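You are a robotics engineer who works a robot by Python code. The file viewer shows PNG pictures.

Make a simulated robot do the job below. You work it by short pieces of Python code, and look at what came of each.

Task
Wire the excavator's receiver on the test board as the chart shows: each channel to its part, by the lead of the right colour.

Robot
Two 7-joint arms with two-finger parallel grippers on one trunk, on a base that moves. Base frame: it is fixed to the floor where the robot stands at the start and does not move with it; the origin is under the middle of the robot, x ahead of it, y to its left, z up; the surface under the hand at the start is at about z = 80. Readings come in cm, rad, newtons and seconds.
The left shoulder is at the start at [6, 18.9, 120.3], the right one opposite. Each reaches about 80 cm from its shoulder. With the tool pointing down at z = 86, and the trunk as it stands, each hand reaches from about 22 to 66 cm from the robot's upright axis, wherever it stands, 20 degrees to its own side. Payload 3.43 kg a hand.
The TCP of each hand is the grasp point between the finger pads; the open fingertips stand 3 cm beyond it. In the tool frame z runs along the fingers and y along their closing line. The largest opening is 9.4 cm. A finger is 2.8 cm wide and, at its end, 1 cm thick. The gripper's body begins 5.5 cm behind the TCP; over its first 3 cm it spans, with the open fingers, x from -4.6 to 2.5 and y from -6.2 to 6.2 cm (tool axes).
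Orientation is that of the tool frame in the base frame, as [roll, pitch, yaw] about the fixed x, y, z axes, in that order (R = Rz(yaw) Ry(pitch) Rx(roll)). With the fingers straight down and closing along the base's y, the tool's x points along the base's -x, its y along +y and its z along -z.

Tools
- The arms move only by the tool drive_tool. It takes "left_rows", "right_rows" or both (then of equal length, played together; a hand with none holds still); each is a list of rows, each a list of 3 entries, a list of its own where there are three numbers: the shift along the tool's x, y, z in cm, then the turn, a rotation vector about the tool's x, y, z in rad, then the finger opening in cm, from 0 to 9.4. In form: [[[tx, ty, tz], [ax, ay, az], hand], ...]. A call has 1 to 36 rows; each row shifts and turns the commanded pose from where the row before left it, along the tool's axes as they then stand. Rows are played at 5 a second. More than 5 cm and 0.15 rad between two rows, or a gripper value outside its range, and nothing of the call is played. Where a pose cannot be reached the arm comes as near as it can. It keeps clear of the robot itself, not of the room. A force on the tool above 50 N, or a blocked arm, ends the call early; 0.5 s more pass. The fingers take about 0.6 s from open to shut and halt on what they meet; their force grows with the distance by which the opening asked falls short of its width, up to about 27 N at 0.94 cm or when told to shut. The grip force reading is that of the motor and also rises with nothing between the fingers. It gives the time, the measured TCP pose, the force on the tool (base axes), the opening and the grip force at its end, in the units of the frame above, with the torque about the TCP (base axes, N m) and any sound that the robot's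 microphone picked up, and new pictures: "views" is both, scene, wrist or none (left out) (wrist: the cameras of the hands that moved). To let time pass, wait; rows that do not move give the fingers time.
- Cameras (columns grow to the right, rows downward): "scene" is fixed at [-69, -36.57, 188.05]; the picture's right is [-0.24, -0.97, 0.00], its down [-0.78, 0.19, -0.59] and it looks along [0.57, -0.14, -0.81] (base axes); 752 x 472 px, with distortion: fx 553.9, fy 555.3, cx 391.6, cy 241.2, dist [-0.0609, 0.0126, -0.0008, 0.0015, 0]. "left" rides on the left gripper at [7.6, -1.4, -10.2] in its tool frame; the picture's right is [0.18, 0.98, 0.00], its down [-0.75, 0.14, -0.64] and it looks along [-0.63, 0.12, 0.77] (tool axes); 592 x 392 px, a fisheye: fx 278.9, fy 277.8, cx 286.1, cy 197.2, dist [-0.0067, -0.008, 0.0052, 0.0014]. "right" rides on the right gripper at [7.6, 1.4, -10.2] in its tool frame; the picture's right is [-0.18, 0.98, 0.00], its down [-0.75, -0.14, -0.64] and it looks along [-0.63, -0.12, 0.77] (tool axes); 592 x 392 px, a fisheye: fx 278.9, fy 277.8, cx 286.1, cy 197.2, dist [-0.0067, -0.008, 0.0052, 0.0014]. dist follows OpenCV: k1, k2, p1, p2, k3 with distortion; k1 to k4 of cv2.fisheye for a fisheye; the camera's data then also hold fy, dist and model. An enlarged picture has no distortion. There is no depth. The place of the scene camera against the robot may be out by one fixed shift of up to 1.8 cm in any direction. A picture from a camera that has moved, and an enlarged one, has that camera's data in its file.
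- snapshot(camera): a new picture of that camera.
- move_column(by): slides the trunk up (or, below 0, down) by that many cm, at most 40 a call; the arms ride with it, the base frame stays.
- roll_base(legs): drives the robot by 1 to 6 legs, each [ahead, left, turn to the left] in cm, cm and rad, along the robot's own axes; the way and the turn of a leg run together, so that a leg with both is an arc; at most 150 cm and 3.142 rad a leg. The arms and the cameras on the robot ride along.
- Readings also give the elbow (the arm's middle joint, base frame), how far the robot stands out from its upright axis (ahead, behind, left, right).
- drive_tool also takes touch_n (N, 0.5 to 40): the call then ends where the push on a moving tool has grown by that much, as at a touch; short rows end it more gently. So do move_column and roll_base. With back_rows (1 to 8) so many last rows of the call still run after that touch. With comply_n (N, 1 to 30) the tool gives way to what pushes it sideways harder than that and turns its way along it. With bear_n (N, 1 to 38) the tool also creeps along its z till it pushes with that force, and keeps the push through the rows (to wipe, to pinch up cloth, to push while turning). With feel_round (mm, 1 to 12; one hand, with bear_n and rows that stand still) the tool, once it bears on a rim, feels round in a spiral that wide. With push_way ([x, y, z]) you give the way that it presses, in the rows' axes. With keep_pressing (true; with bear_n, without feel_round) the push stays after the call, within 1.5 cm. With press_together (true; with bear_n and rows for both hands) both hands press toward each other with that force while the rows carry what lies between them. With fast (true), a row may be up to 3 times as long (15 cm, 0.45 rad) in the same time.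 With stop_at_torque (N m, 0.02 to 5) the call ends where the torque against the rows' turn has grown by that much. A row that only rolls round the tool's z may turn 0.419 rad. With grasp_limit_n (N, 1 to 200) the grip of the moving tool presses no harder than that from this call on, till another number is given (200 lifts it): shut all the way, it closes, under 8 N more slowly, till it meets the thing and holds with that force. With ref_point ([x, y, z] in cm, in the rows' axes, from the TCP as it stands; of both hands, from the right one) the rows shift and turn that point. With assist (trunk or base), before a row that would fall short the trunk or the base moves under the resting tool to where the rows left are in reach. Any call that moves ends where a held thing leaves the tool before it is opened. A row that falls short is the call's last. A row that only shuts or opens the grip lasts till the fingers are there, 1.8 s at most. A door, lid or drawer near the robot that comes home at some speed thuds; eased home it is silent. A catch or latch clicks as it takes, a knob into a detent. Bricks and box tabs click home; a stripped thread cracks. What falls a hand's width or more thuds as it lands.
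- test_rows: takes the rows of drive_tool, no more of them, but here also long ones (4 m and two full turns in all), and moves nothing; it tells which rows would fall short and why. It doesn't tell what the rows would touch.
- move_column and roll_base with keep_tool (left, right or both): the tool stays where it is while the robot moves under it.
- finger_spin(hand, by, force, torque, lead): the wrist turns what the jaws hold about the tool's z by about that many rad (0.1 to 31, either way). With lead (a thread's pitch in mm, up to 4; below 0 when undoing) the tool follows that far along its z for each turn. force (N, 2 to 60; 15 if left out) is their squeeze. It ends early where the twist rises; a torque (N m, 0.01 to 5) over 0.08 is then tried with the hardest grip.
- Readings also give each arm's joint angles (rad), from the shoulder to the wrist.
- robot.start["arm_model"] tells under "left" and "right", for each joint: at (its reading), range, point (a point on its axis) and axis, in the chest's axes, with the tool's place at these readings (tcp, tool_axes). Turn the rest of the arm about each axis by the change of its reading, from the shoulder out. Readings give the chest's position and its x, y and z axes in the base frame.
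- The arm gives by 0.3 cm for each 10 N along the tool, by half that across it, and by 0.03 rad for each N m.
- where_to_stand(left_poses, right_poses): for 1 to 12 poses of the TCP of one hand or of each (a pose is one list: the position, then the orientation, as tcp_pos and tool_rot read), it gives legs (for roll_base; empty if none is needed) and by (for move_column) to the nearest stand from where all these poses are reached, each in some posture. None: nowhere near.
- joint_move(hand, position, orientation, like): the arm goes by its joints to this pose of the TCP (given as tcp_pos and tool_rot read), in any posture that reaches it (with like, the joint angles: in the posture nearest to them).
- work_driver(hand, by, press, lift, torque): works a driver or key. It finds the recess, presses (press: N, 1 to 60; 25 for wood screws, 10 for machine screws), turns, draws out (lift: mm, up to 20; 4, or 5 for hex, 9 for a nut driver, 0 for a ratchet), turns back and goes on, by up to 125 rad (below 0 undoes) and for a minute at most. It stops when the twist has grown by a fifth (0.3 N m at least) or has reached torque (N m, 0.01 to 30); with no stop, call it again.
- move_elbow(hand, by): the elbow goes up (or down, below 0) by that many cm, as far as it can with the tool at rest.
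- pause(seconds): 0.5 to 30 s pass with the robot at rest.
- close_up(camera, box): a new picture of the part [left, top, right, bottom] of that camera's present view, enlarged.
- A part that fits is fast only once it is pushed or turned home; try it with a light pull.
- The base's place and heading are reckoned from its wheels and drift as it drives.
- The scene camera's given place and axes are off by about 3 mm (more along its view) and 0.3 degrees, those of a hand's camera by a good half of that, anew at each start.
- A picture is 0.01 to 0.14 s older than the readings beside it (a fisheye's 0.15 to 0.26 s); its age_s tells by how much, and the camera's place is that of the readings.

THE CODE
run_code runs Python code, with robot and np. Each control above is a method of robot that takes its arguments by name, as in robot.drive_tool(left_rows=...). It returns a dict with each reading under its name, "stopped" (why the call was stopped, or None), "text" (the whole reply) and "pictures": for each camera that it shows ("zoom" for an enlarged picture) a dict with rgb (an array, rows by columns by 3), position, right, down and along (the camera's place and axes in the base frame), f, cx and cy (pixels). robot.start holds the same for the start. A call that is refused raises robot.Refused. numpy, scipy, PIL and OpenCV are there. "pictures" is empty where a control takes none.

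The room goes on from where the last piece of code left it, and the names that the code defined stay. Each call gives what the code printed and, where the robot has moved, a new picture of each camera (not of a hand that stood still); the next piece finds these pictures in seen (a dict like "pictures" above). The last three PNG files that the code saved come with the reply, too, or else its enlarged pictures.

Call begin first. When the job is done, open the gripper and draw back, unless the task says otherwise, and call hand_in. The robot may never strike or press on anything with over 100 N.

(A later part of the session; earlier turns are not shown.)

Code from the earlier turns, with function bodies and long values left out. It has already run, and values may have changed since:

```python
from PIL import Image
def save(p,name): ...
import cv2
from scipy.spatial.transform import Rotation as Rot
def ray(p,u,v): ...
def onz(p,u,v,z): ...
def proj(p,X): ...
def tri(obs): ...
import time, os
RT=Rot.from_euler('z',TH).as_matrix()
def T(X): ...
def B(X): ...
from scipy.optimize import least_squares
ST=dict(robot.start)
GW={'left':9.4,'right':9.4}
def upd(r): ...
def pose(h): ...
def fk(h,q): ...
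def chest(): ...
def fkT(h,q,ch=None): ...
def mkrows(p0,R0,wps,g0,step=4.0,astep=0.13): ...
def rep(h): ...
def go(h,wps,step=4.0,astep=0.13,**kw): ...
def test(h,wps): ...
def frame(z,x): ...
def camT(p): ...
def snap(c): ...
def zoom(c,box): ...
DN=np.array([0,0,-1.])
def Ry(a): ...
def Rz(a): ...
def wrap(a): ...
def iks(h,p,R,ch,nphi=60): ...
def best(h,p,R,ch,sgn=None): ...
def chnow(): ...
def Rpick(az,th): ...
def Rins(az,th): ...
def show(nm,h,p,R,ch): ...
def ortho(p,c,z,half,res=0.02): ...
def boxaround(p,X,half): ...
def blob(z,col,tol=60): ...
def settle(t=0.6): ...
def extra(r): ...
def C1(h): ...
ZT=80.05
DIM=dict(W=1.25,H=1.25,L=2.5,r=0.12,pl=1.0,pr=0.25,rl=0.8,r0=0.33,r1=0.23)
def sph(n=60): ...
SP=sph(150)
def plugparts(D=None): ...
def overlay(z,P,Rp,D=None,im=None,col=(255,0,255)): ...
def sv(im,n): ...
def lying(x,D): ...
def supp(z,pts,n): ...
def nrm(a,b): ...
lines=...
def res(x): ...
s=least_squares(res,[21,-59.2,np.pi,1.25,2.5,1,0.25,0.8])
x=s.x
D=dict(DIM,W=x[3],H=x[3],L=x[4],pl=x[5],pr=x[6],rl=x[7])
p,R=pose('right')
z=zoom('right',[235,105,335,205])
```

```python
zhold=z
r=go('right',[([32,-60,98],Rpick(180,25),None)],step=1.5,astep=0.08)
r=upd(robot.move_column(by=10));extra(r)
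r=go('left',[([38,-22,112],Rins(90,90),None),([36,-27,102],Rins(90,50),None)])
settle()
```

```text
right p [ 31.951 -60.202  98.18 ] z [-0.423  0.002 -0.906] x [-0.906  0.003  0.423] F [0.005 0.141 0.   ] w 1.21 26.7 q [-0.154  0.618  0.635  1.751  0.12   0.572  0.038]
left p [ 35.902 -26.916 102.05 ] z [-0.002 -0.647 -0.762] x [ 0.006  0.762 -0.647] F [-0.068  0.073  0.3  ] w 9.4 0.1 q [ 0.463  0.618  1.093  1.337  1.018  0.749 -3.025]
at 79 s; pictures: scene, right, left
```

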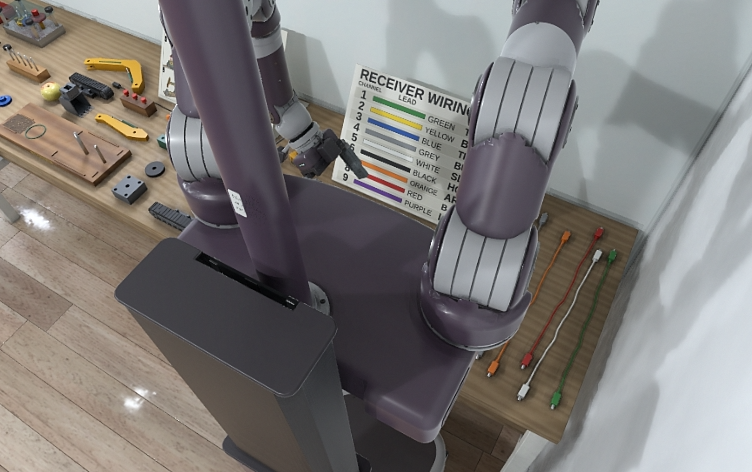

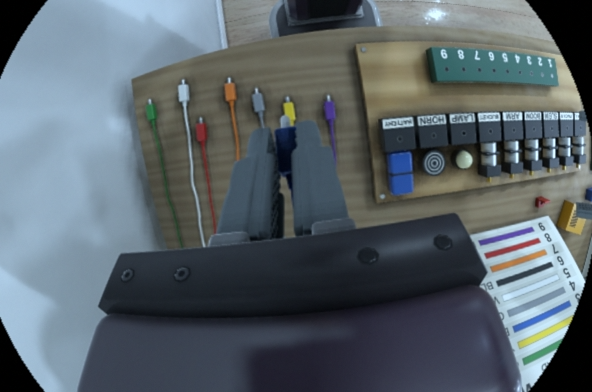

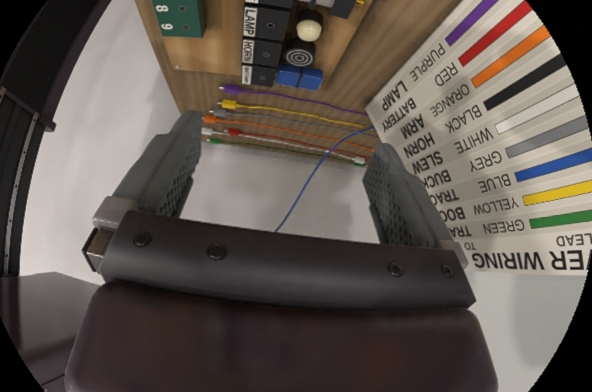

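```python
wp=[([38,-60,112],Rins(180,90),None),([42,-60,120],Rins(180,50),None)]
test('right',wp)
r=go('right',wp,step=1.0,astep=0.06);settle(2)
a=zoom('left',[170,60,420,240]);save(a,'a.png')
```

```text
right hand would fall short: row 2 (row 2: joint 2 at its end (1 is at the shoulder); short by 4.1 cm and 0.332 rad; another posture of the arm reaches the last pose; with assist the robot looks for a place from which the rows are in reach)
   >> None | right hand out of reach, approached as far as the arm can: row 15 (row 15: joint 2 at its end (1 is at the shoulder); short by 0.5 cm and 0.035 rad)
right p [ 40.105 -59.914 116.31 ] z [ 0.364 -0.004 -0.931] x [-0.931 -0.006 -0.364] F [ 0.229  0.487 -0.1  ] w 1.21 27.0 q [-0.216 -0.332  1.319  1.716 -0.855  0.108  1.047]
at 85 s; pictures: scene, right, a.png
```

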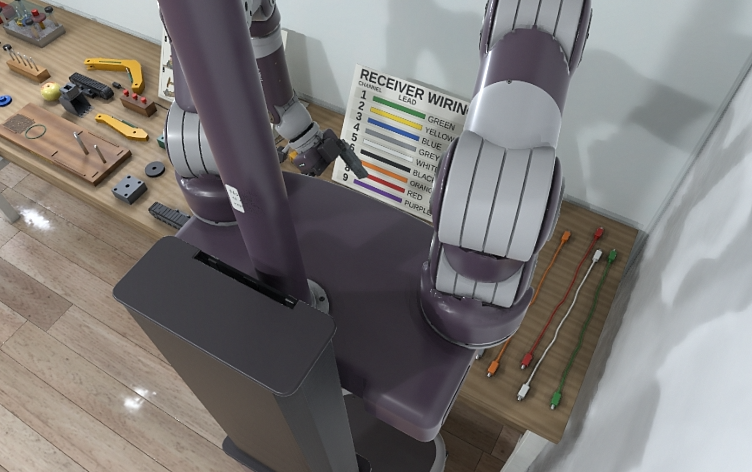

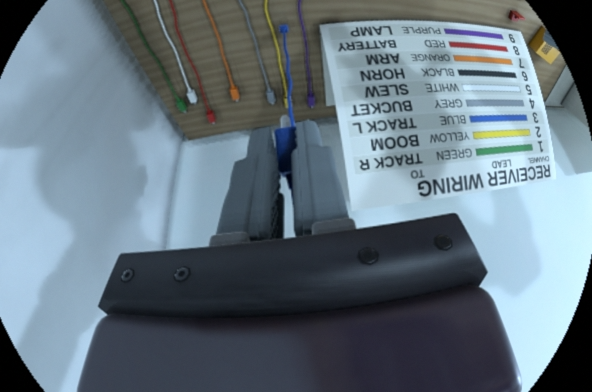

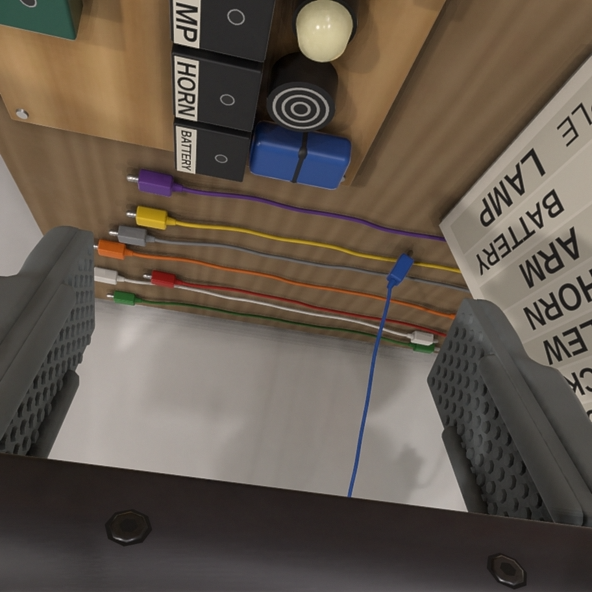

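```python
def ok(h,wps):
    p,R=pose(h);rows=mkrows(p,R,wps,GW[h],1000,3.0)
    r=robot.test_rows(**{h+'_rows':rows});good='every row is in reach' in r['text']
    if not good: print('TEST',r['text'])
    return good
print(ST['trunk travel left (down, up)'])
r=upd(robot.move_column(by=2.5));extra(r)
wp=[([43,-60,126],Rins(180,78),None)]
if ok('right',wp): r=go('right',wp,step=1.0,astep=0.06)
wp=[([36,-24,108],Rins(90,90),None),([32,-16,110],Rins(180,85),None)]
if ok('left',wp): r=go('left',wp)
settle(1)
```

```text
[-95.0, 4.0]
right p [ 42.901 -59.877 126.18 ] z [ 0.206 -0.001 -0.979] x [-0.979 -0.001 -0.206] F [ 0.404 -0.58  -1.   ] w 1.21 27.0 q [-0.175  0.393 -0.042  2.3   -0.127  0.288  0.29 ]
left p [ 31.899 -15.909 109.93 ] z [ 0.084  0.002 -0.996] x [-0.996 -0.007 -0.084] F [ 0.078  0.21  -0.8  ] w 9.4 0.1 q [ 0.483  0.14   1.161  1.749  1.175  0.042 -1.651]
at 95 s; pictures: scene, right, left
```

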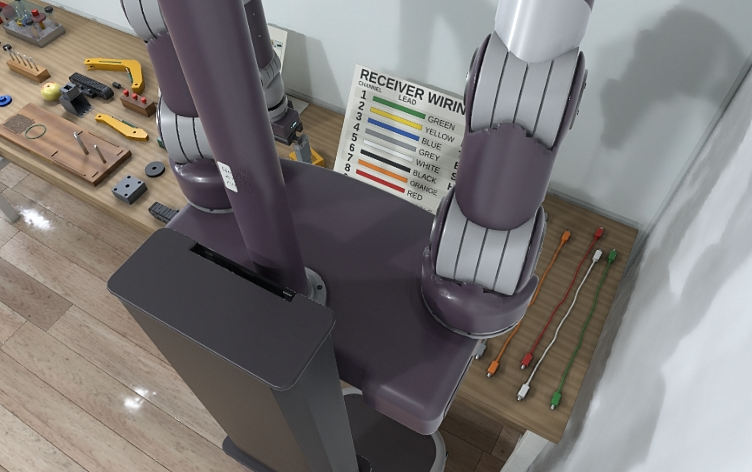

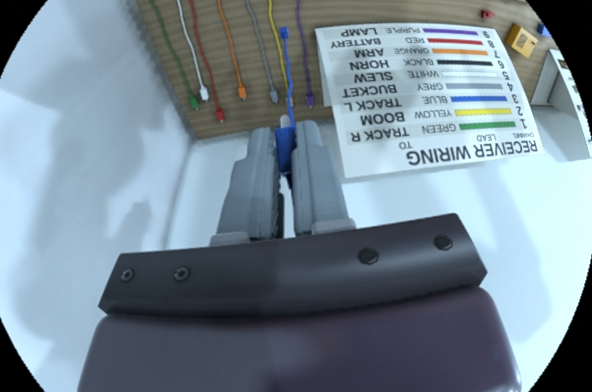

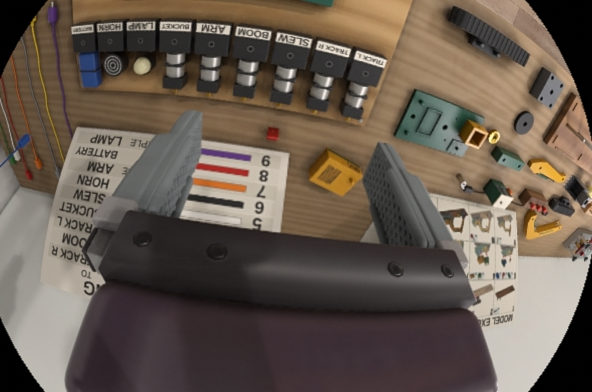

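```python
print(tri([(camT(seen['right']),284,33),(camT(seen['left']),22,143)]))
r=upd(robot.roll_base(legs=[[-20,0,0],[0,24,0]]));extra(r);print(ST['robot x, y, heading'],chnow())
settle(3);rep('left');rep('right')
```

```text
(array([ 47.213, -59.705,  91.114]), [0.057679703681310514, 0.0576797036813212])
[-27.85, -4.64, -0.758] (array([-16.737, -22.403, 140.4  ]), np.float64(-0.008245294183980328))
left p [ 12.688   7.552 109.86 ] z [ 0.083 -0.001 -0.997] x [-0.997  0.007 -0.083] F [-0.444 -0.551 -0.1  ] w 9.4 0.0 q [ 0.483  0.141  1.159  1.749  1.175  0.042 -1.651]
right p [ 23.456 -36.444 126.2  ] z [ 0.206  0.001 -0.979] x [-0.979  0.007 -0.206] F [ 0.214  0.063 -0.6  ] w 1.21 26.9 q [-0.171  0.4   -0.037  2.3   -0.12   0.274  0.283]
at 102 s; pictures: scene, right, left
```

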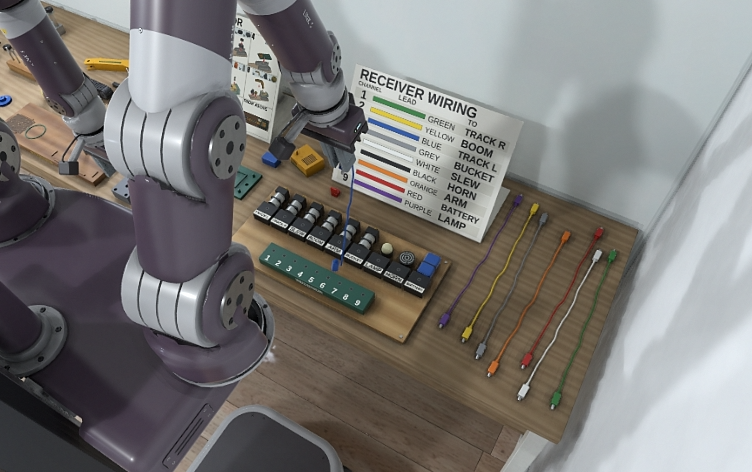

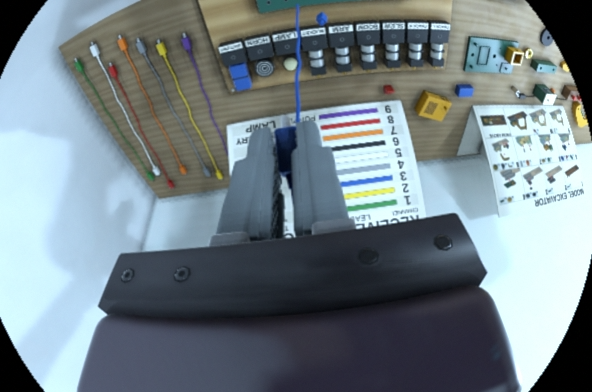

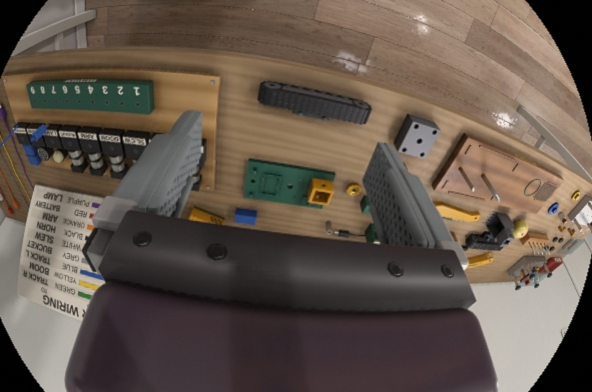

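```python
ch=chnow();ch2=(np.array([ch[0][0],ch[0][1],125]),ch[1])
for az in(-90,-120,-150):
    show('hang %d'%az,'right',[30,-28,127],Rins(az,50),ch)
for az in(180,150,120):
    show('grab %d'%az,'left',[28,-22,98],Rins(az,55),ch)
for c in(ch,ch2):
  for w in(-14,-20,-38): show('RI %d'%w,'left',[22,w,88],Rins(180,55),c)
  for w in(-5,-26,-47):
    for az in(-90,-120): show('PI %d %d'%(w,az),'right',[33.3,w-2,88],Rins(az,50),c)
for i in range(8):
    r=robot.pause(seconds=0.5);p=snap('right');im=p['rgb'][:60,240:360].astype(int);m=cv2.morphologyEx((im[...,2]-im[...,0]>80).astype(np.uint8),cv2.MORPH_OPEN,np.ones((5,5),np.uint8));ys,xs=np.nonzero(m);print(r['t'],xs.mean()+240,ys.mean())
```

```text
hang -90       r    0.07 [-0.016  0.683  0.004  1.84   0.973  0.891 -2.307]   0.66 [-0.016  0.475  0.415  1.587 -2.201 -0.92   0.888]
hang -120      r    0.39 [-0.068  0.494  0.12   2.066  1.525  0.567 -2.376]   0.63 [-0.068  0.312  0.453  1.863 -1.696 -0.571  0.859]
hang -150      r    0.34 [-0.236  0.128  0.626  1.926  2.41   0.285 -2.66 ]   0.50 [-0.236  0.258  0.408  2.065 -0.63  -0.324  0.375]
grab 180       l    0.22 [-0.585  0.777  1.381  0.725 -2.233  0.419  2.783]   1.00 [-0.585  1.083  0.654  1.401  0.597 -0.607 -0.004]
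grab 150       l    ----                                              1.00 [-0.4    1.073  0.663  1.452 -0.108 -0.657 -0.009]
grab 120       l    0.28 [-0.232  0.834  1.268  0.781  1.969  0.466 -2.718]   0.99 [-0.232  1.082  0.67   1.335 -0.867 -0.574  0.073]
RI -14         l    0.03 [-0.445  1.461  0.599  1.383 -2.812  0.89  -2.974]   1.05 [-0.445  1.461  0.599  1.383  0.329 -0.89   0.168]
RI -20         l    0.09 [-0.649  1.176  1.563  0.194 -2.237  0.462  2.855]   1.00 [-0.649  1.471  0.548  1.321  0.523 -0.777  0.173]
RI -38         l    0.45 [-1.011  1.58   0.551  0.65  -1.556  0.51   2.48 ]   0.78 [-1.011  1.634  0.379  0.82   1.495 -0.512 -0.558]
PI -5 -90      r    ----                                              ----                                           
PI -5 -120     r    0.55 [-0.555  1.902  0.092  0.635  1.929  0.336 -2.345]   0.55 [-0.555  1.902  0.092  0.635 -1.212 -0.336  0.796]
PI -26 -90     r    0.12 [-0.015  1.925  0.044  0.66   1.046  0.837 -2.42 ]   0.50 [-0.015  1.925  0.044  0.66  -2.096 -0.837  0.722]
PI -26 -120    r    0.39 [-0.063  1.526  0.791  0.464  1.679  0.572 -2.565]   0.77 [-0.063  1.661  0.321  0.951 -1.239 -0.606  0.308]
PI -47 -90     r    ----                                              ----                                           
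PI -47 -120    r    0.19 [ 0.455  1.784  0.23   0.716  1.172  0.77  -2.532]   0.68 [ 0.455  1.784  0.23   0.716 -1.97  -0.77   0.61 ]
RI -14         l    0.03 [-0.445  0.886  0.684  1.872 -2.812  0.89  -2.974]   0.80 [-0.445  0.782  0.853  1.756  0.344 -0.842  0.146]
RI -20         l    0.09 [-0.649  1.292 -0.072  2.223 -2.664  0.866 -2.902]   0.86 [-0.649  0.807  0.797  1.686  0.551 -0.733  0.135]
RI -38         l    0.45 [-1.011  0.898  0.842  1.042 -1.556  0.51   2.48 ]   0.99 [-1.011  0.972  0.666  1.194  1.495 -0.512 -0.558]
PI -5 -90      r    0.31 [-0.455  1.474 -0.001  1.105  1.278  0.65  -2.221]   0.79 [-0.455  1.333  0.335  0.859 -1.926 -0.667  0.999]
PI -5 -120     r    0.62 [-0.555  1.039  0.801  0.79   1.929  0.336 -2.345]   0.91 [-0.555  1.093  0.641  0.946 -1.083 -0.357  0.659]
PI -26 -90     r    0.19 [-0.015  1.346  0.059  1.376  1.178  0.769 -2.61 ]   0.85 [-0.015  1.187  0.411  1.132 -2.01  -0.79   0.598]
PI -26 -120    r    0.39 [-0.063  0.75   1.235  0.745  1.6    0.569 -2.471]   1.03 [-0.063  0.994  0.629  1.311 -1.239 -0.606  0.308]
PI -47 -90     r    ----                                              0.46 [ 0.427  1.414  0.116  1.047 -2.402 -1.044  0.595]
PI -47 -120    r    0.22 [ 0.455  1.195  0.315  1.323  1.274  0.736 -2.672]   0.94 [ 0.455  1.084  0.566  1.132 -1.92  -0.752  0.541]
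106.1 260.5 40.5
107.7 282.9433962264151 55.56603773584906
109.3 300.5897435897436 10.91025641025641
110.9 273.36986301369865 28.561643835616437
112.4 274.4090909090909 53.10606060606061
114.0 279.5909090909091 40.984848484848484
115.6 281.5593220338983 36.54237288135593
116.5 282.0 35.183098591549296
at 116 s; pictures: scene
```

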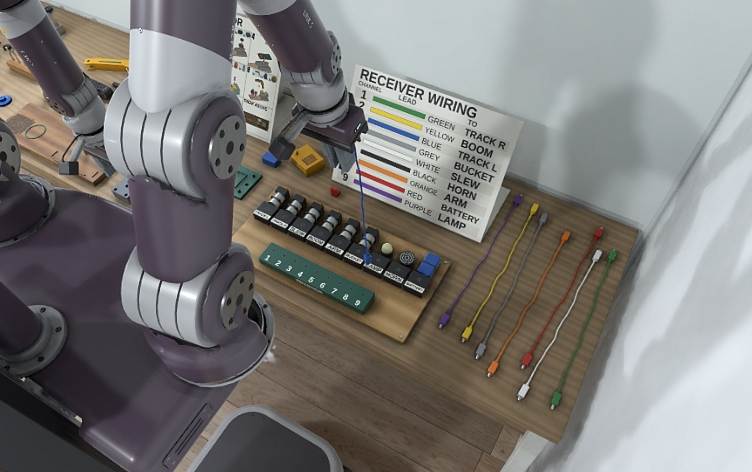

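```python
def jm(h,p,R,sgn=-1,like=None):
    b=best(h,p,R,chnow(),sgn)
    q=b[1] if like is None else like
    r=upd(robot.joint_move(hand=h,position=[float(x) for x in B(p)],orientation=[float(x) for x in Rot.from_matrix(RT@R).as_euler('xyz')],like=[float(x) for x in q]));extra(r);rep(h);return r
jm('left',[24,-2,106],Rins(170,60))
wp=[([26,-41.5,127],Rins(180,78),None),([34,-41.5,127],Rins(180,50),None),([32,-36,127],Rins(-125,50),None)]
if ok('right',wp): r=go('right',wp,step=1.2,astep=0.06)
settle(12)
```

```text
left p [ 24.061  -2.107 105.96 ] z [ 0.489 -0.085 -0.868] x [-0.856  0.148 -0.496] F [ 1.33 -0.4   0.4 ] w 9.4 0.2 q [ 0.147  0.604  0.897  1.777 -0.253 -0.651 -0.068]
right p [ 31.935 -35.947 126.99 ] z [ 0.368  0.523 -0.769] x [-0.443 -0.628 -0.64 ] F [ 0.75  -0.804  0.2  ] w 1.21 26.8 q [ 0.141  0.623 -0.093  2.135 -1.738 -0.621  0.78 ]
at 139 s; pictures: scene, right, left
```

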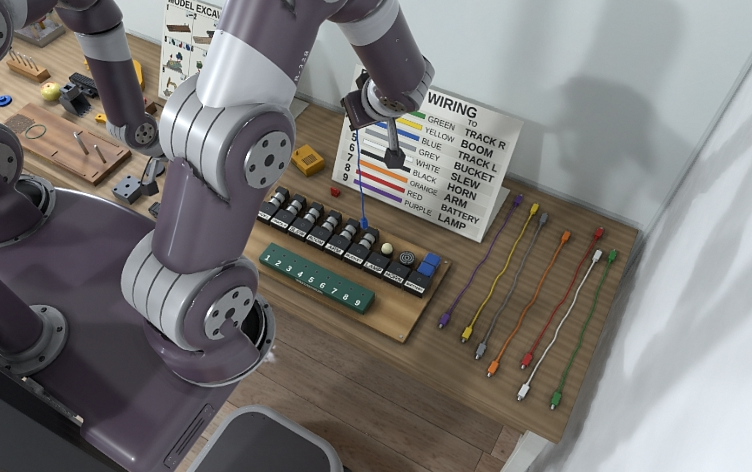

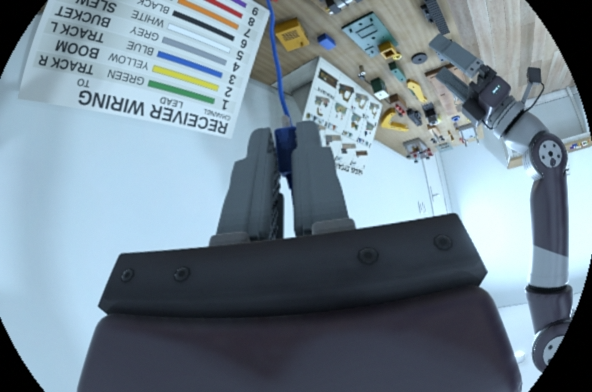

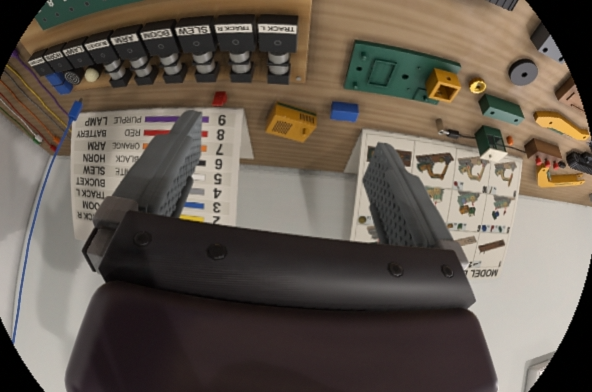

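```python
pl=camT(seen['left']);ps=camT(seen['scene'])
X,e=tri([(pl,76,110),(ps,364,224)]);print(X,e)
z=zoom('scene',[325,60,425,240]);save(z,'a.png')
Rg=Rins(160,55)
wp=[(X-Rg[:,2]*2+np.array([-7,2.5,0]),Rg,None)]
if ok('left',wp): r=go('left',wp)
settle(1)
pl=snap('left');z=zoom('left',boxaround(pl,X,60));save(z,'b.png')
```

```text
[ 35.609 -32.616  92.588] [0.7783344122975122, 0.7783344122974974]
left p [ 27.592 -29.647  94.16 ] z [ 0.544 -0.198 -0.816] x [-0.766  0.281 -0.579] F [ 1.179 -0.678  0.3  ] w 9.4 0.1 q [-0.667  1.21   0.693  1.143  0.382 -0.527 -0.065]
at 142 s; pictures: scene, left, a.png, b.png
```

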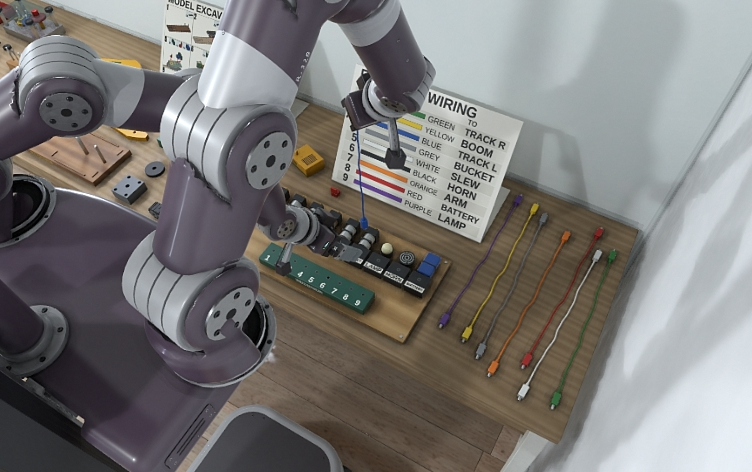

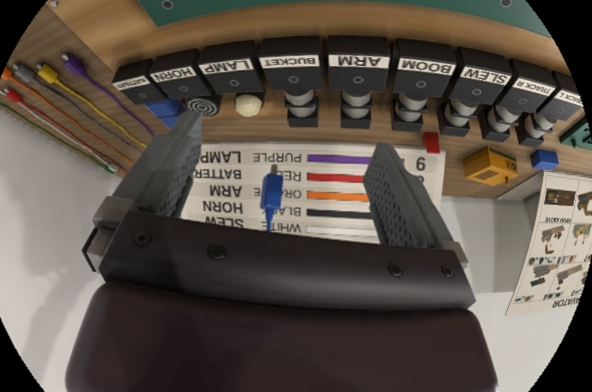

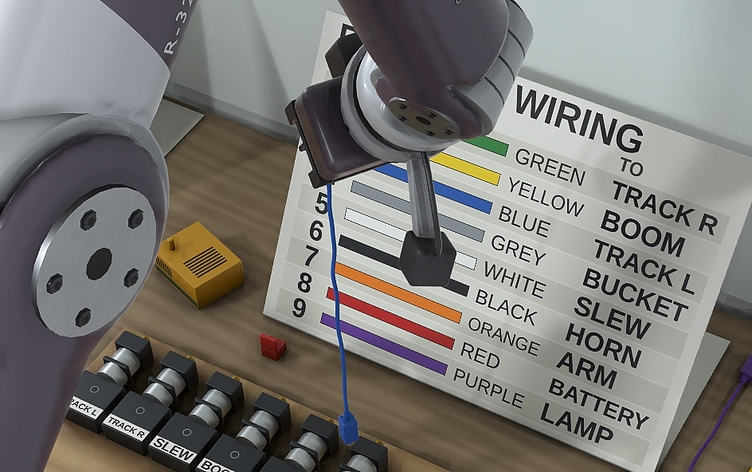

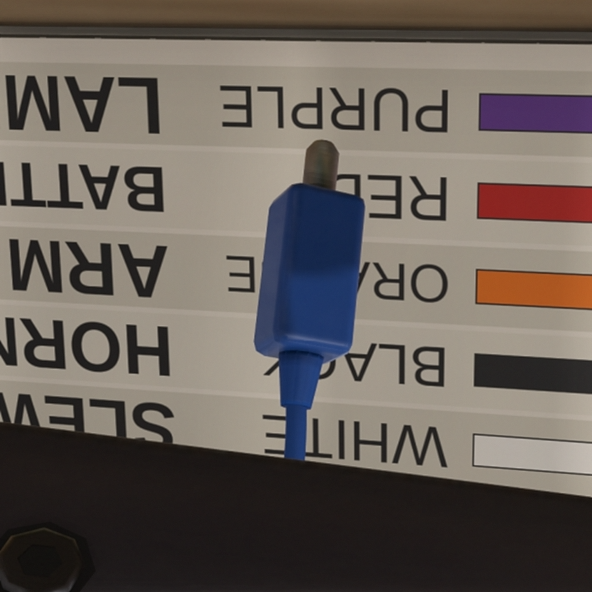

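```python
from scipy.ndimage import map_coordinates
PARTS=plugparts()
def silh(z,P,Rp,sp=5,parts=(0,1,2)):
    H2=[];H3=[]
    for part in PARTS:
        uv=proj(z,part@Rp.T+P);i=cv2.convexHull(uv.astype(np.float32),returnPoints=False)[:,0];H2.append(uv[i]);H3.append(part[i])
    X=[];N=[];K=[]
    for k in parts:
        h=H2[k];c=h.mean(0);seg=np.roll(h,-1,0)-h;ln=np.linalg.norm(seg,axis=1);cum=np.r_[0,np.cumsum(ln)]
        for s in np.arange(0,cum[-1],sp if k==0 else sp*0.6):
            j=min(np.searchsorted(cum,s,'right')-1,len(h)-1);t=(s-cum[j])/max(ln[j],1e-9);uv=h[j]+t*seg[j]
            if any(cv2.pointPolygonTest(H2[m].astype(np.float32),(float(uv[0]),float(uv[1])),True)>-2 for m in range(3) if m!=k and not(k==0 and m==1)): continue
            x=H3[k][j]*(1-t)+t*H3[k][(j+1)%len(h)]
            if k==0 and x[2]<-1 and cv2.pointPolygonTest(H2[1].astype(np.float32),(float(uv[0]),float(uv[1])),True)>-2: continue
            if k==2 and x[2]<-DIM['L']-DIM['rl']+0.02: continue
            n=np.array([seg[j][1],-seg[j][0]])/max(ln[j],1e-9)
            if n@(uv-c)<0:n=-n
            X.append(x);N.append(n);K.append(k)
    return np.array(X),np.array(N),np.array(K)
def labim(z):
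    if 'lab' not in z:
        g=np.log(cv2.GaussianBlur(z['rgb'].astype(np.float32),(0,0),1.0)+12);m=g.mean(2,keepdims=True)
        z['lab']=np.concatenate([m*1.0,(g-m)*2.0],2)
    return z['lab']
def edges(z,uv,N,Rr):
    g=labim(z);s=np.arange(-Rr-2,Rr+2.01,0.5);pts=uv[:,None,:]+s[None,:,None]*N[:,None,:];Tn=np.c_[-N[:,1],N[:,0]]
    pr=sum(np.stack([map_coordinates(g[...,c],[pts[...,1]+o*Tn[:,1,None],pts[...,0]+o*Tn[:,0,None]],order=1,mode='nearest') for c in range(4)],-1) for o in(-1.5,0,1.5))/3
    d=np.linalg.norm(pr[:,6:]-pr[:,:-6],axis=2);s=s[3:-3]
    sc=d*np.exp(-0.5*(s/(Rr*0.9))**2);j=sc.argmax(1)
    return s[j],d[np.arange(len(j)),j],d[:,len(s)//2]
def fitplug(zs,P,Rp,prior=None,radii=(14,10,7,5,4,3,3),mask=None,parts=(0,1,2)):
    "zs: pictures; later pictures may be shifted a little (pose noise)"
    if isinstance(zs,dict): zs=[zs]
    P=np.array(P,float);sh=np.zeros((len(zs),3))
    for Rr in radii:
        ob=[]
        for i,z in enumerate(zs):
            X,N,K=silh(z,P+sh[i],Rp,parts=parts);uv=proj(z,X@Rp.T+P+sh[i])
            keep=(uv.min(1)>4)&(uv[:,0]<z['rgb'].shape[1]-4)&(uv[:,1]<z['rgb'].shape[0]-4)
            m=z.get('mask')
            if m is not None: keep&=m[np.clip(uv[:,1].astype(int),0,m.shape[0]-1),np.clip(uv[:,0].astype(int),0,m.shape[1]-1)]
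            X,N,uv=X[keep],N[keep],uv[keep];s,d,d0=edges(z,uv,N,Rr)
            ob.append((X,N,uv+s[:,None]*N,np.clip(d/0.25,0.05,1),d0))
        def f(x):
            R2=Rp@Rot.from_rotvec(x[3:6]).as_matrix();P2=P+x[:3];o=[];s2=np.vstack([np.zeros(3),x[6:].reshape(-1,3)])
            for i,(X,N,t,w,_) in enumerate(ob): o.append(w*np.sum((proj(zs[i],X@R2.T+P2+s2[i])-t)*N,1))
            o.append(x[3:6]*8);o.append(x[:3]*0.7);o.append(np.repeat(x[6:]/0.12,4))
            if prior: o.append(np.repeat(prior(P2,R2),9)/3)
            return np.concatenate(o)
        s=least_squares(f,np.r_[np.zeros(6),sh[1:].ravel()],loss='soft_l1',f_scale=1.0,max_nfev=15)
        P=P+s.x[:3];Rp=Rp@Rot.from_rotvec(s.x[3:6]).as_matrix();sh[1:]=s.x[6:].reshape(-1,3)
    score=np.mean(np.concatenate([np.clip(o[4],0,0.4) for o in ob]))
    return P,Rp,score,sh
def init2(z,tip,rel,axis=DN):
    "pose from two clicks (pin tip, end of the sleeve) with the axis taken as near to `axis` as the clicks allow"
    o,d1=ray(z,*tip);o,d2=ray(z,*rel);n=np.cross(d1,d2);n/=np.linalg.norm(n);a=axis-n*(axis@n);a/=np.linalg.norm(a)
    Lt=DIM['L']+DIM['rl']+DIM['pl'];t=np.linalg.lstsq(np.c_[d1,-d2],a*Lt,rcond=None)[0]
    return o+t[0]*d1-a*DIM['pl'],a
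def fithang(z,tip,rel):
    P,a=init2(z,tip,rel);out=[]
    for yw in np.radians([-36,-18,0,18,36]):
        Rp=frame(a,-z['along'])@Rz(yw);out.append(fitplug(z,P,Rp,prior=lambda P,R:R[:2,2]/0.15))
    print('scores',np.array([o[2] for o in out]));return max(out,key=lambda o:o[2])[:2]
def azel(Rp): return 'axis %s face az %.1f'%(Rp[:,2],np.degrees(np.arctan2(Rp[1,0],Rp[0,0]))%360)
t0=time.time();zg1=z;P,Rp=fithang(z,(322,141),(294,406));print(P,azel(Rp),time.time()-t0)
sv(overlay(z,P,Rp),'a.png')
```

```text
scores [0.356 0.356 0.356 0.396 0.396]
[ 35.367 -32.447  90.969] axis [-0.011 -0.017 -1.   ] face az 148.4 1.2575712203979492
at 142 s; pictures: a.png
```

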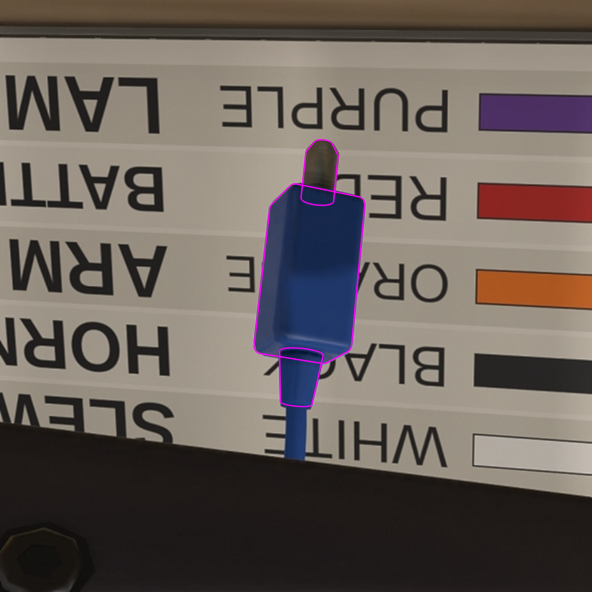

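```python
def gripframe(P,Rp,azpref,th=55,c2n=1.0,c2h=0.45):
    a=Rp[:,2];want=np.array([np.cos(np.radians(azpref)),np.sin(np.radians(azpref)),0])
    n=max([Rp[:,0],-Rp[:,0],Rp[:,1],-Rp[:,1]],key=lambda v:v@want);t=np.radians(th)
    R=frame(np.sin(t)*a-np.cos(t)*n,np.cos(t)*a+np.sin(t)*n)
    return P+n*c2n-a*c2h-3*R[:,2]-1.4*R[:,0],R,n
def intool(h,P,Rp):
    p,R=pose(h);return R.T@(P-p),R.T@Rp
def fromtool(h,Pt,Rt):
    p,R=pose(h);return p+R@Pt,R@Rt
def zplug(h,P,Rp,half=52):
    p=snap(h);return zoom(h,boxaround(p,P-Rp[:,2]*1.2,half))
pg,Rg,n=gripframe(P,Rp,160)
wp=[(pg+n*5,Rg,5.0),(pg,Rg,5.0)]
if ok('left',wp): r=go('left',wp,step=1.5)
settle(1)
z=zplug('left',P,Rp);P2,Rp2,sc,_=fitplug(z,P,Rp,radii=(25,18,12,8,5,4,3,3));print(P2,azel(Rp2),sc);sv(overlay(z,P2,Rp2),'a.png')
print('correction',gripframe(P2,Rp2,160)[0]-pose('left')[0])
```

```text
left p [ 33.91  -31.686  94.76 ] z [ 0.477 -0.313 -0.821] x [-0.704  0.422 -0.57 ] F [ 0.078  0.21  -0.3  ] w 4.98 0.0 q [-0.543  1.307  0.569  0.96  -0.052 -0.305  0.061]
[ 35.324 -32.381  91.006] axis [ 0.005 -0.01  -1.   ] face az 151.5 0.29631647
correction [-0.021  0.075 -0.037]
at 145 s; pictures: scene, left, a.png
```

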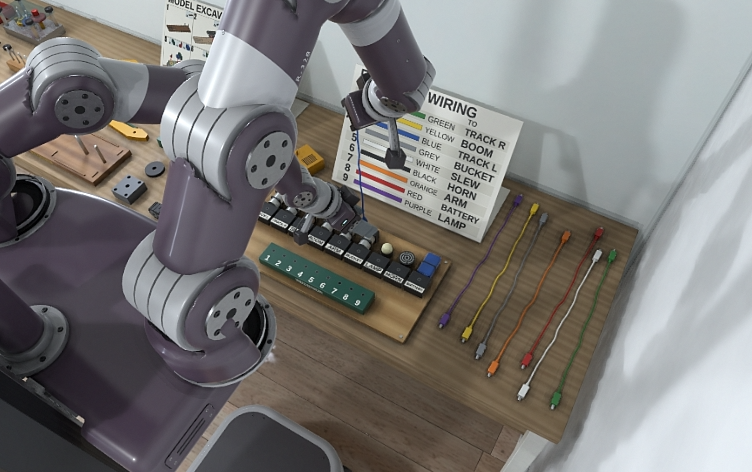

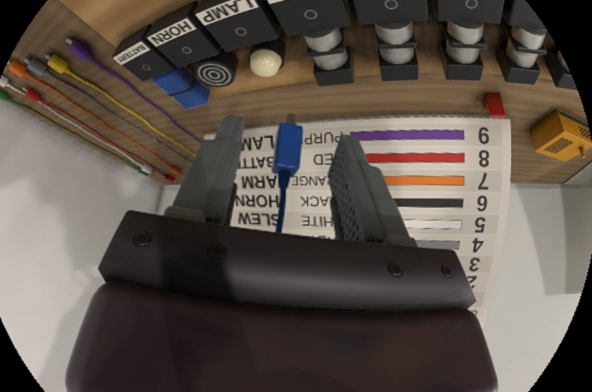

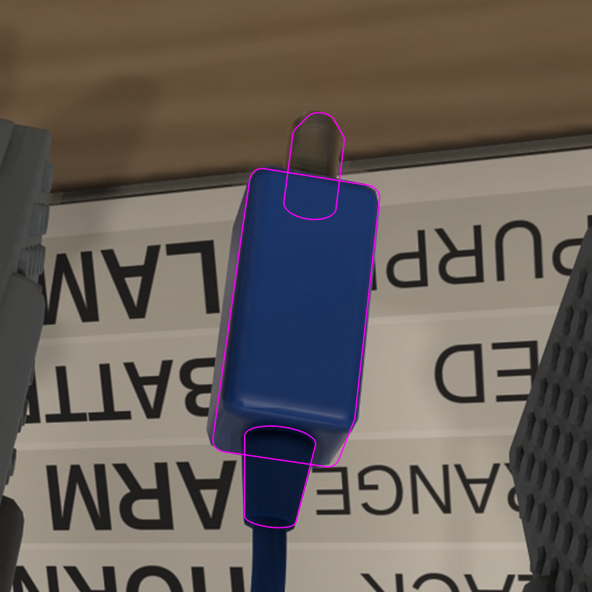

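```python
P2,Rp2,sc,_=fitplug(z,P2,Rp@Rz(0.05),radii=(10,8,5,4,3,3));print(P2,azel(Rp2),sc)
Pt0,Rt0=intool('left',P2,Rp2);print('before',Pt0,Rt0[:,2],Rt0[:,1])
r=go('left',[(None,None,1.9),(None,None,None),(None,None,0.0)]);settle(1)
HB={'right':[235,105,335,205],'left':[237,100,337,200]}
def toolcam(h,z):
    p,R=pose(h);q=dict(z);q['position']=R.T@(z['position']-p)
    for k in('right','down','along'): q[k]=R.T@z[k]
    return q
zl=toolcam('left',zoom('left',HB['left']));print(zl['position'],zl['along'])
Pt=Pt0.copy();Rt=frame(Rt0[:,2]*[1,0,1],[1,0,0])
sv(overlay(zl,Pt,Rt),'a.png')
zr=toolcam('right',zoom('right',HB['right']))
# as picked
t=np.radians(50);aR=np.array([np.cos(t),0,np.sin(t)]);nR=np.array([np.sin(t),0,-np.cos(t)])
PtR=np.array([-1.4,0,3])+aR*2.13+nR*0.63;RtR=frame(aR,[1,0,0]);print(PtR)
sv(overlay(zr,PtR,RtR),'b.png')
```

```text
[ 35.325 -32.379  91.007] axis [ 0.006 -0.01  -1.   ] face az 151.6 0.30122232
before [0.857 0.19  3.947] [0.562 0.014 0.827] [ 0.04   0.998 -0.044]
left p [ 33.889 -31.678  94.72 ] z [ 0.476 -0.313 -0.822] x [-0.705  0.423 -0.57 ] F [0.288 0.131 0.4  ] w 1.18 26.1 q [-0.543  1.309  0.567  0.958 -0.052 -0.302  0.061]
[  7.513  -1.515 -10.32 ] [-0.63   0.12   0.767]
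[0.452 0.    4.227]
at 147 s; pictures: scene, left, a.png, b.png
```

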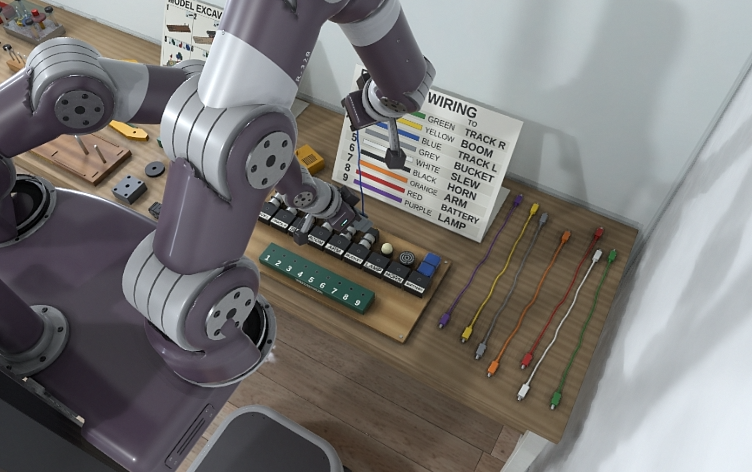

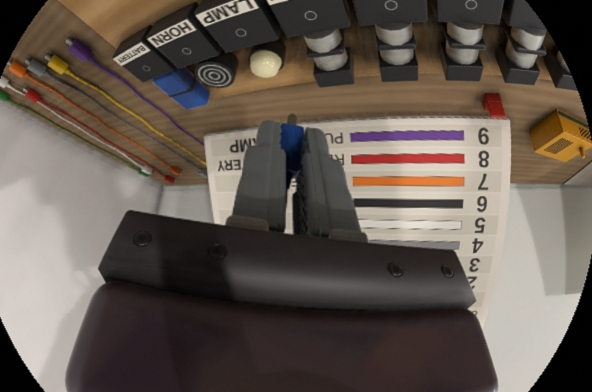

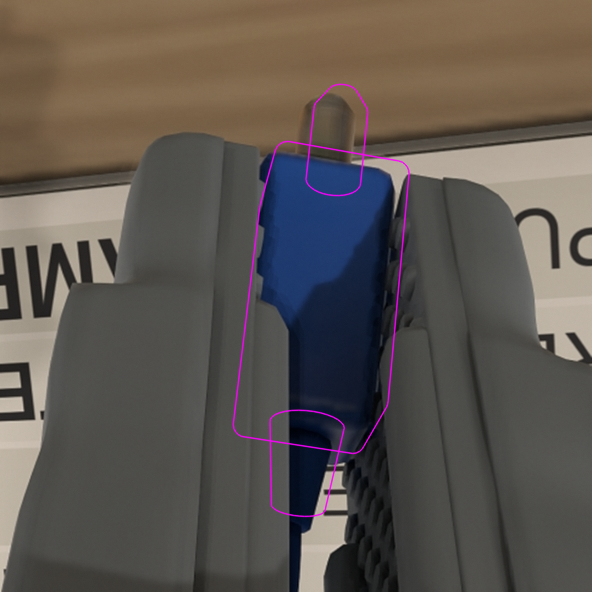

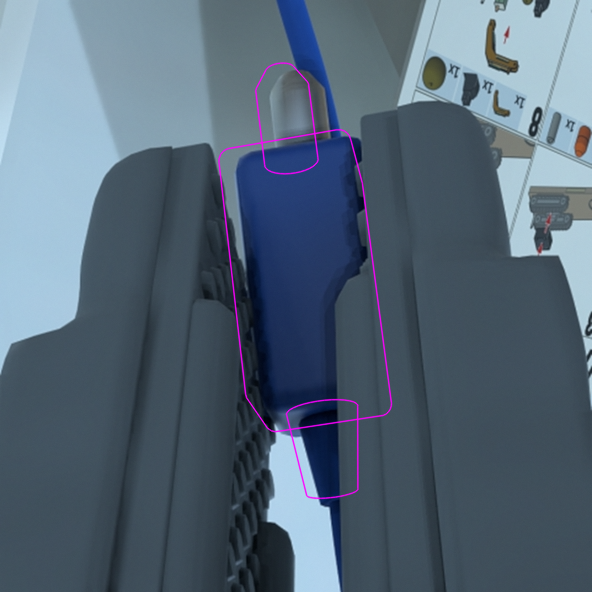

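```python
def camnom(h):
    s=1 if h=='right' else -1
    al=np.array([-0.631,-0.118*s,0.767]);al/=np.linalg.norm(al);ri=np.array([-0.1838*s,0.983,0]);ri-=al*(ri@al);ri/=np.linalg.norm(ri)
    return np.array([7.6,1.4*s,-10.2]),np.c_[ri,np.cross(al,ri),al]
def toolcam(h,z):
    c,M=camnom(h);q=dict(z);q.update(position=c,right=M[:,0],down=M[:,1],along=M[:,2]);return q
def toolof(h,z):
    "tool pose that belongs to this picture"
    c,M=camnom(h);U,_,Vt=np.linalg.svd(np.c_[z['right'],z['down'],z['along']]@M.T);R=U@Vt;return z['position']-R@c,R
MK={}
m=np.zeros((592,592),np.uint8);cv2.fillPoly(m,[np.array([(268,0),(268,295),(296,325),(296,591),(591,591),(591,0)])],1);MK['left']=m>0
m=np.zeros((592,592),np.uint8);cv2.fillPoly(m,[np.array([(353,0),(353,262),(331,298),(333,591),(0,591),(0,0)])],1);MK['right']=m>0
INH={};Y0={'left':None,'right':None}
def fitin(h,Pt,ang,z=None,name=None):
    z=toolcam(h,z or zoom(h,HB[h]));z['mask']=MK[h];t=np.radians(ang)
    def prior(P,R): return np.array([R[1,2]/0.01,R[1,0]/0.003,(np.arctan2(R[2,2],R[0,2])-t)/0.08]+([] if Y0[h] is None else [(P[1]-Y0[h])/0.02]))
    out=[]
    for dx in(0,-0.15,0.15):
        P0=np.array(Pt,float)+dx*np.array([np.cos(t),0,np.sin(t)])
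        if Y0[h] is not None:P0[1]=Y0[h]
        out.append(fitplug(z,P0,frame([np.cos(t),0,np.sin(t)],[1,0,0]),prior=prior,radii=(14,10,7,5,4,3,3)))
    P,R,sc,_=max(out,key=lambda o:o[2])
    an=np.degrees(np.arctan2(R[2,2],R[0,2]));c2=(P-[1.4,0,3])@R[:,2]
    print(h,'in hand',P,'angle %.1f ay %.3f score %.2f  finger corner %.2f over the face'%(an,R[1,2],sc,c2))
    INH[h]=(P,R);im=overlay(z,P,R)
    if name: sv(im,name)
    return im
a=fitin('left',[0.8,0.05,3.85],55,z=zl);b=fitin('right',[0.4,0.15,4.15],50,z=zr)
sv(np.hstack([a[40:570,180:460],b[40:570,160:440]]),'a.png')
```

```text
left in hand [0.89  0.13  3.865] angle 55.3 ay -0.006 score 0.31  finger corner 0.42 over the face
right in hand [0.515 0.125 4.348] angle 50.2 ay 0.011 score 0.34  finger corner 0.47 over the face
at 147 s; pictures: a.png
```

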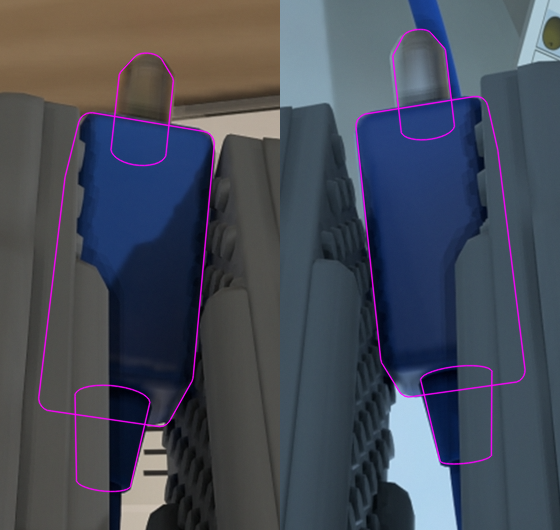

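```python
Y0={'left':0.13,'right':0.125}
def plugpose(h,tip,az):
    "tool pose that puts the pin's tip at `tip`, plug upright, hand toward az"
    Pt,Rt=INH[h];an=np.degrees(np.arctan2(Rt[2,2],Rt[0,2]));R=Rins(az,an)
    return np.array(tip,float)-R@(Pt+Rt[:,2]*DIM['pl']),R
def go2(lw,rw,step=2.0,astep=0.08,check=True,**kw):
    pl,Rl=pose('left');pr,Rr=pose('right');LR=[];RR=[];gl,gr=GW['left'],GW['right']
    for a,b in zip(lw,rw):
        a=(pl if a[0] is None else a[0],Rl if a[1] is None else a[1],gl if len(a)<3 or a[2] is None else a[2])
        b=(pr if b[0] is None else b[0],Rr if b[1] is None else b[1],gr if len(b)<3 or b[2] is None else b[2])
        n=max(len(mkrows(pl,Rl,[a],gl,step,astep)),len(mkrows(pr,Rr,[b],gr,step,astep)))
        LR+=mkrows(pl,Rl,[a+(n,)],gl,step,astep);RR+=mkrows(pr,Rr,[b+(n,)],gr,step,astep)
        pl,Rl,gl=a;pr,Rr,gr=b
    for i in range(0,len(LR),36):
        if check:
            t=robot.test_rows(left_rows=LR[i:i+36],right_rows=RR[i:i+36])
            if 'every row is in reach' not in t['text']: print('TEST',t['text']);return False
        r=upd(robot.drive_tool(left_rows=LR[i:i+36],right_rows=RR[i:i+36],**kw));extra(r)
        GW['left']=LR[i:i+36][-1][2];GW['right']=RR[i:i+36][-1][2]
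        if r['stopped']:break
    rep('left');rep('right');return not r['stopped']
r=upd(robot.move_column(by=-11,keep_tool='left'));extra(r);rep('left');rep('right')
ZS=83.85
go2([plugpose('left',[23.8,-19.8,ZS+3],180)],[plugpose('right',[33,-11,106],-125)])
settle(2)
```

```text
left p [ 34.006 -31.569  94.71 ] z [ 0.475 -0.31  -0.823] x [-0.707  0.422 -0.567] F [-0.892  0.809  0.   ] w 1.18 27.0 q [-0.541  0.942  0.588  1.278 -0.061 -0.274  0.068]
right p [ 31.934 -35.976 115.89 ] z [ 0.366  0.526 -0.767] x [-0.443 -0.627 -0.641] F [-0.419  0.156  0.8  ] w 1.21 26.6 q [ 0.141  0.614 -0.065  2.124 -1.726 -0.62   0.768]
left p [ 22.329 -19.883  91.34 ] z [ 0.575 -0.001 -0.818] x [-0.818 -0.002 -0.575] F [ 0.76  -0.522 -0.4  ] w 1.18 27.3 q [-0.644  0.806  0.867  1.606  0.55  -0.728  0.129]
right p [ 31.954 -12.932 110.6  ] z [ 0.367  0.525 -0.768] x [-0.442 -0.628 -0.64 ] F [ 0.312  0.838 -0.9  ] w 1.21 26.7 q [-0.473  0.768  0.038  1.901 -1.018 -0.367  0.593]
at 155 s; pictures: scene, right, left
```

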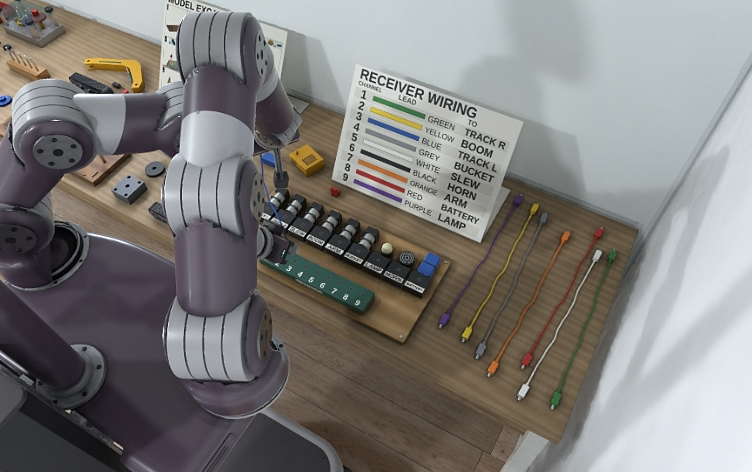

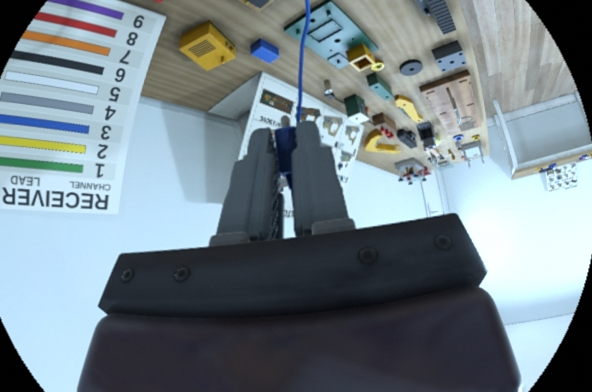

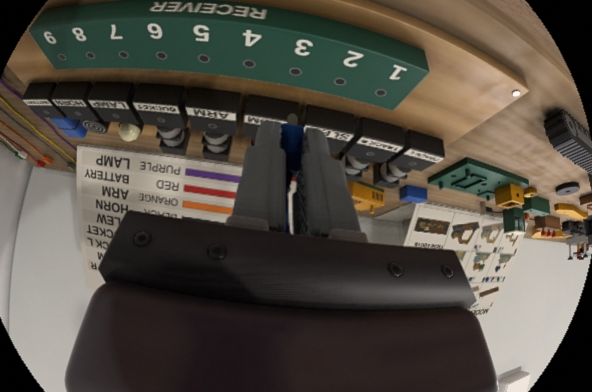

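```python
def findring(z,c,zs,half=1.5,res=0.02):
    im,us,ws=ortho(z,c,zs,half+0.6,res);g=np.log(im.astype(np.float32).mean(2)+10)
    n=int(0.6/res);yy,xx=np.mgrid[-n:n+1,-n:n+1]*res;rr=np.hypot(xx,yy)
    k=np.exp(-0.5*((rr-0.35)/0.035)**2);ki=(rr<0.27)*1.;ko=((rr>0.44)&(rr<0.56))*1.
    s=cv2.filter2D(g,-1,(k/k.sum()-0.5*ki/ki.sum()-0.5*ko/ko.sum()).astype(np.float32))[n:-n,n:-n]
    i,j=np.unravel_index(s.argmax(),s.shape)
    X=np.array([us[i+n],ws[j+n],zs]);return X,float(s.max())
def drawring(im,z,X,col=(255,255,0),r=0.4):
    t=np.linspace(0,2*np.pi,24);cv2.polylines(im,[(proj(z,X+np.c_[r*np.cos(t),r*np.sin(t),0*t])*16).astype(np.int32)],True,col,1,cv2.LINE_AA,4)
def tipof(h,z):
    p,R=toolof(h,z);Pt,Rt=INH[h];return p+R@(Pt+Rt[:,2]*DIM['pl']),R@Rt[:,2]
def measure(h,c,zs=None,others=(),name='a.png',half=1.5):
    zs=zs or ZS;p=snap(h);c=np.array([c[0],c[1],zs]);tip,ax=tipof(h,p)
    uv=proj(p,[c,tip+[0,0,1]]);hb=int(max(50,np.abs(uv[0]-uv[1]).max()/2+30));m=uv.mean(0);m=np.clip(m,hb,[592-hb,392-hb])
    z=zoom(h,[m[0]-hb,m[1]-hb,m[0]+hb,m[1]+hb]);X,s=findring(z,c,zs,half);tip,ax=tipof(h,z)
    print('socket',X,'score %.2f'%s,'tip',tip,'axis',ax,'d',X-tip)
    im=z['rgb'].copy();drawring(im,z,X,r=0.5);pp,R=toolof(h,z);overlay(z,pp+R@INH[h][0],R@INH[h][1],im=im)
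    for dw in others:
        c2=X+[0,dw,0];z2=zoom(h,boxaround(p,c2,45));X2,s2=findring(z2,c2,zs,0.9);print('   at',dw,X2-X,'score %.2f'%s2,' -> height %.2f'%(z['position'][2]-(z['position'][2]-zs)*abs(dw)/np.linalg.norm(X2-X)))
    if name: sv(im,name)
    return X,tip
X,tip=measure('left',[23.8,-19.8],others=(6,3,-3,-6,-9))
```

```text
socket [ 23.12 -19.98  83.85] score 0.50 tip [ 23.586 -19.794  86.785] axis [ 0.007 -0.008 -1.   ] d [-0.466 -0.186 -2.935]
   at 6 [0.1  5.72 0.  ] score 0.47  -> height 83.28
   at 3 [0.06 2.86 0.  ] score 0.49  -> height 83.29
   at -3 [-0.04 -2.84  0.  ] score 0.51  -> height 83.20
   at -6 [-0.1 -5.7  0. ] score 0.50  -> height 83.24
   at -9 [-0.14 -8.56  0.  ] score 0.50  -> height 83.26
at 155 s; pictures: a.png
```

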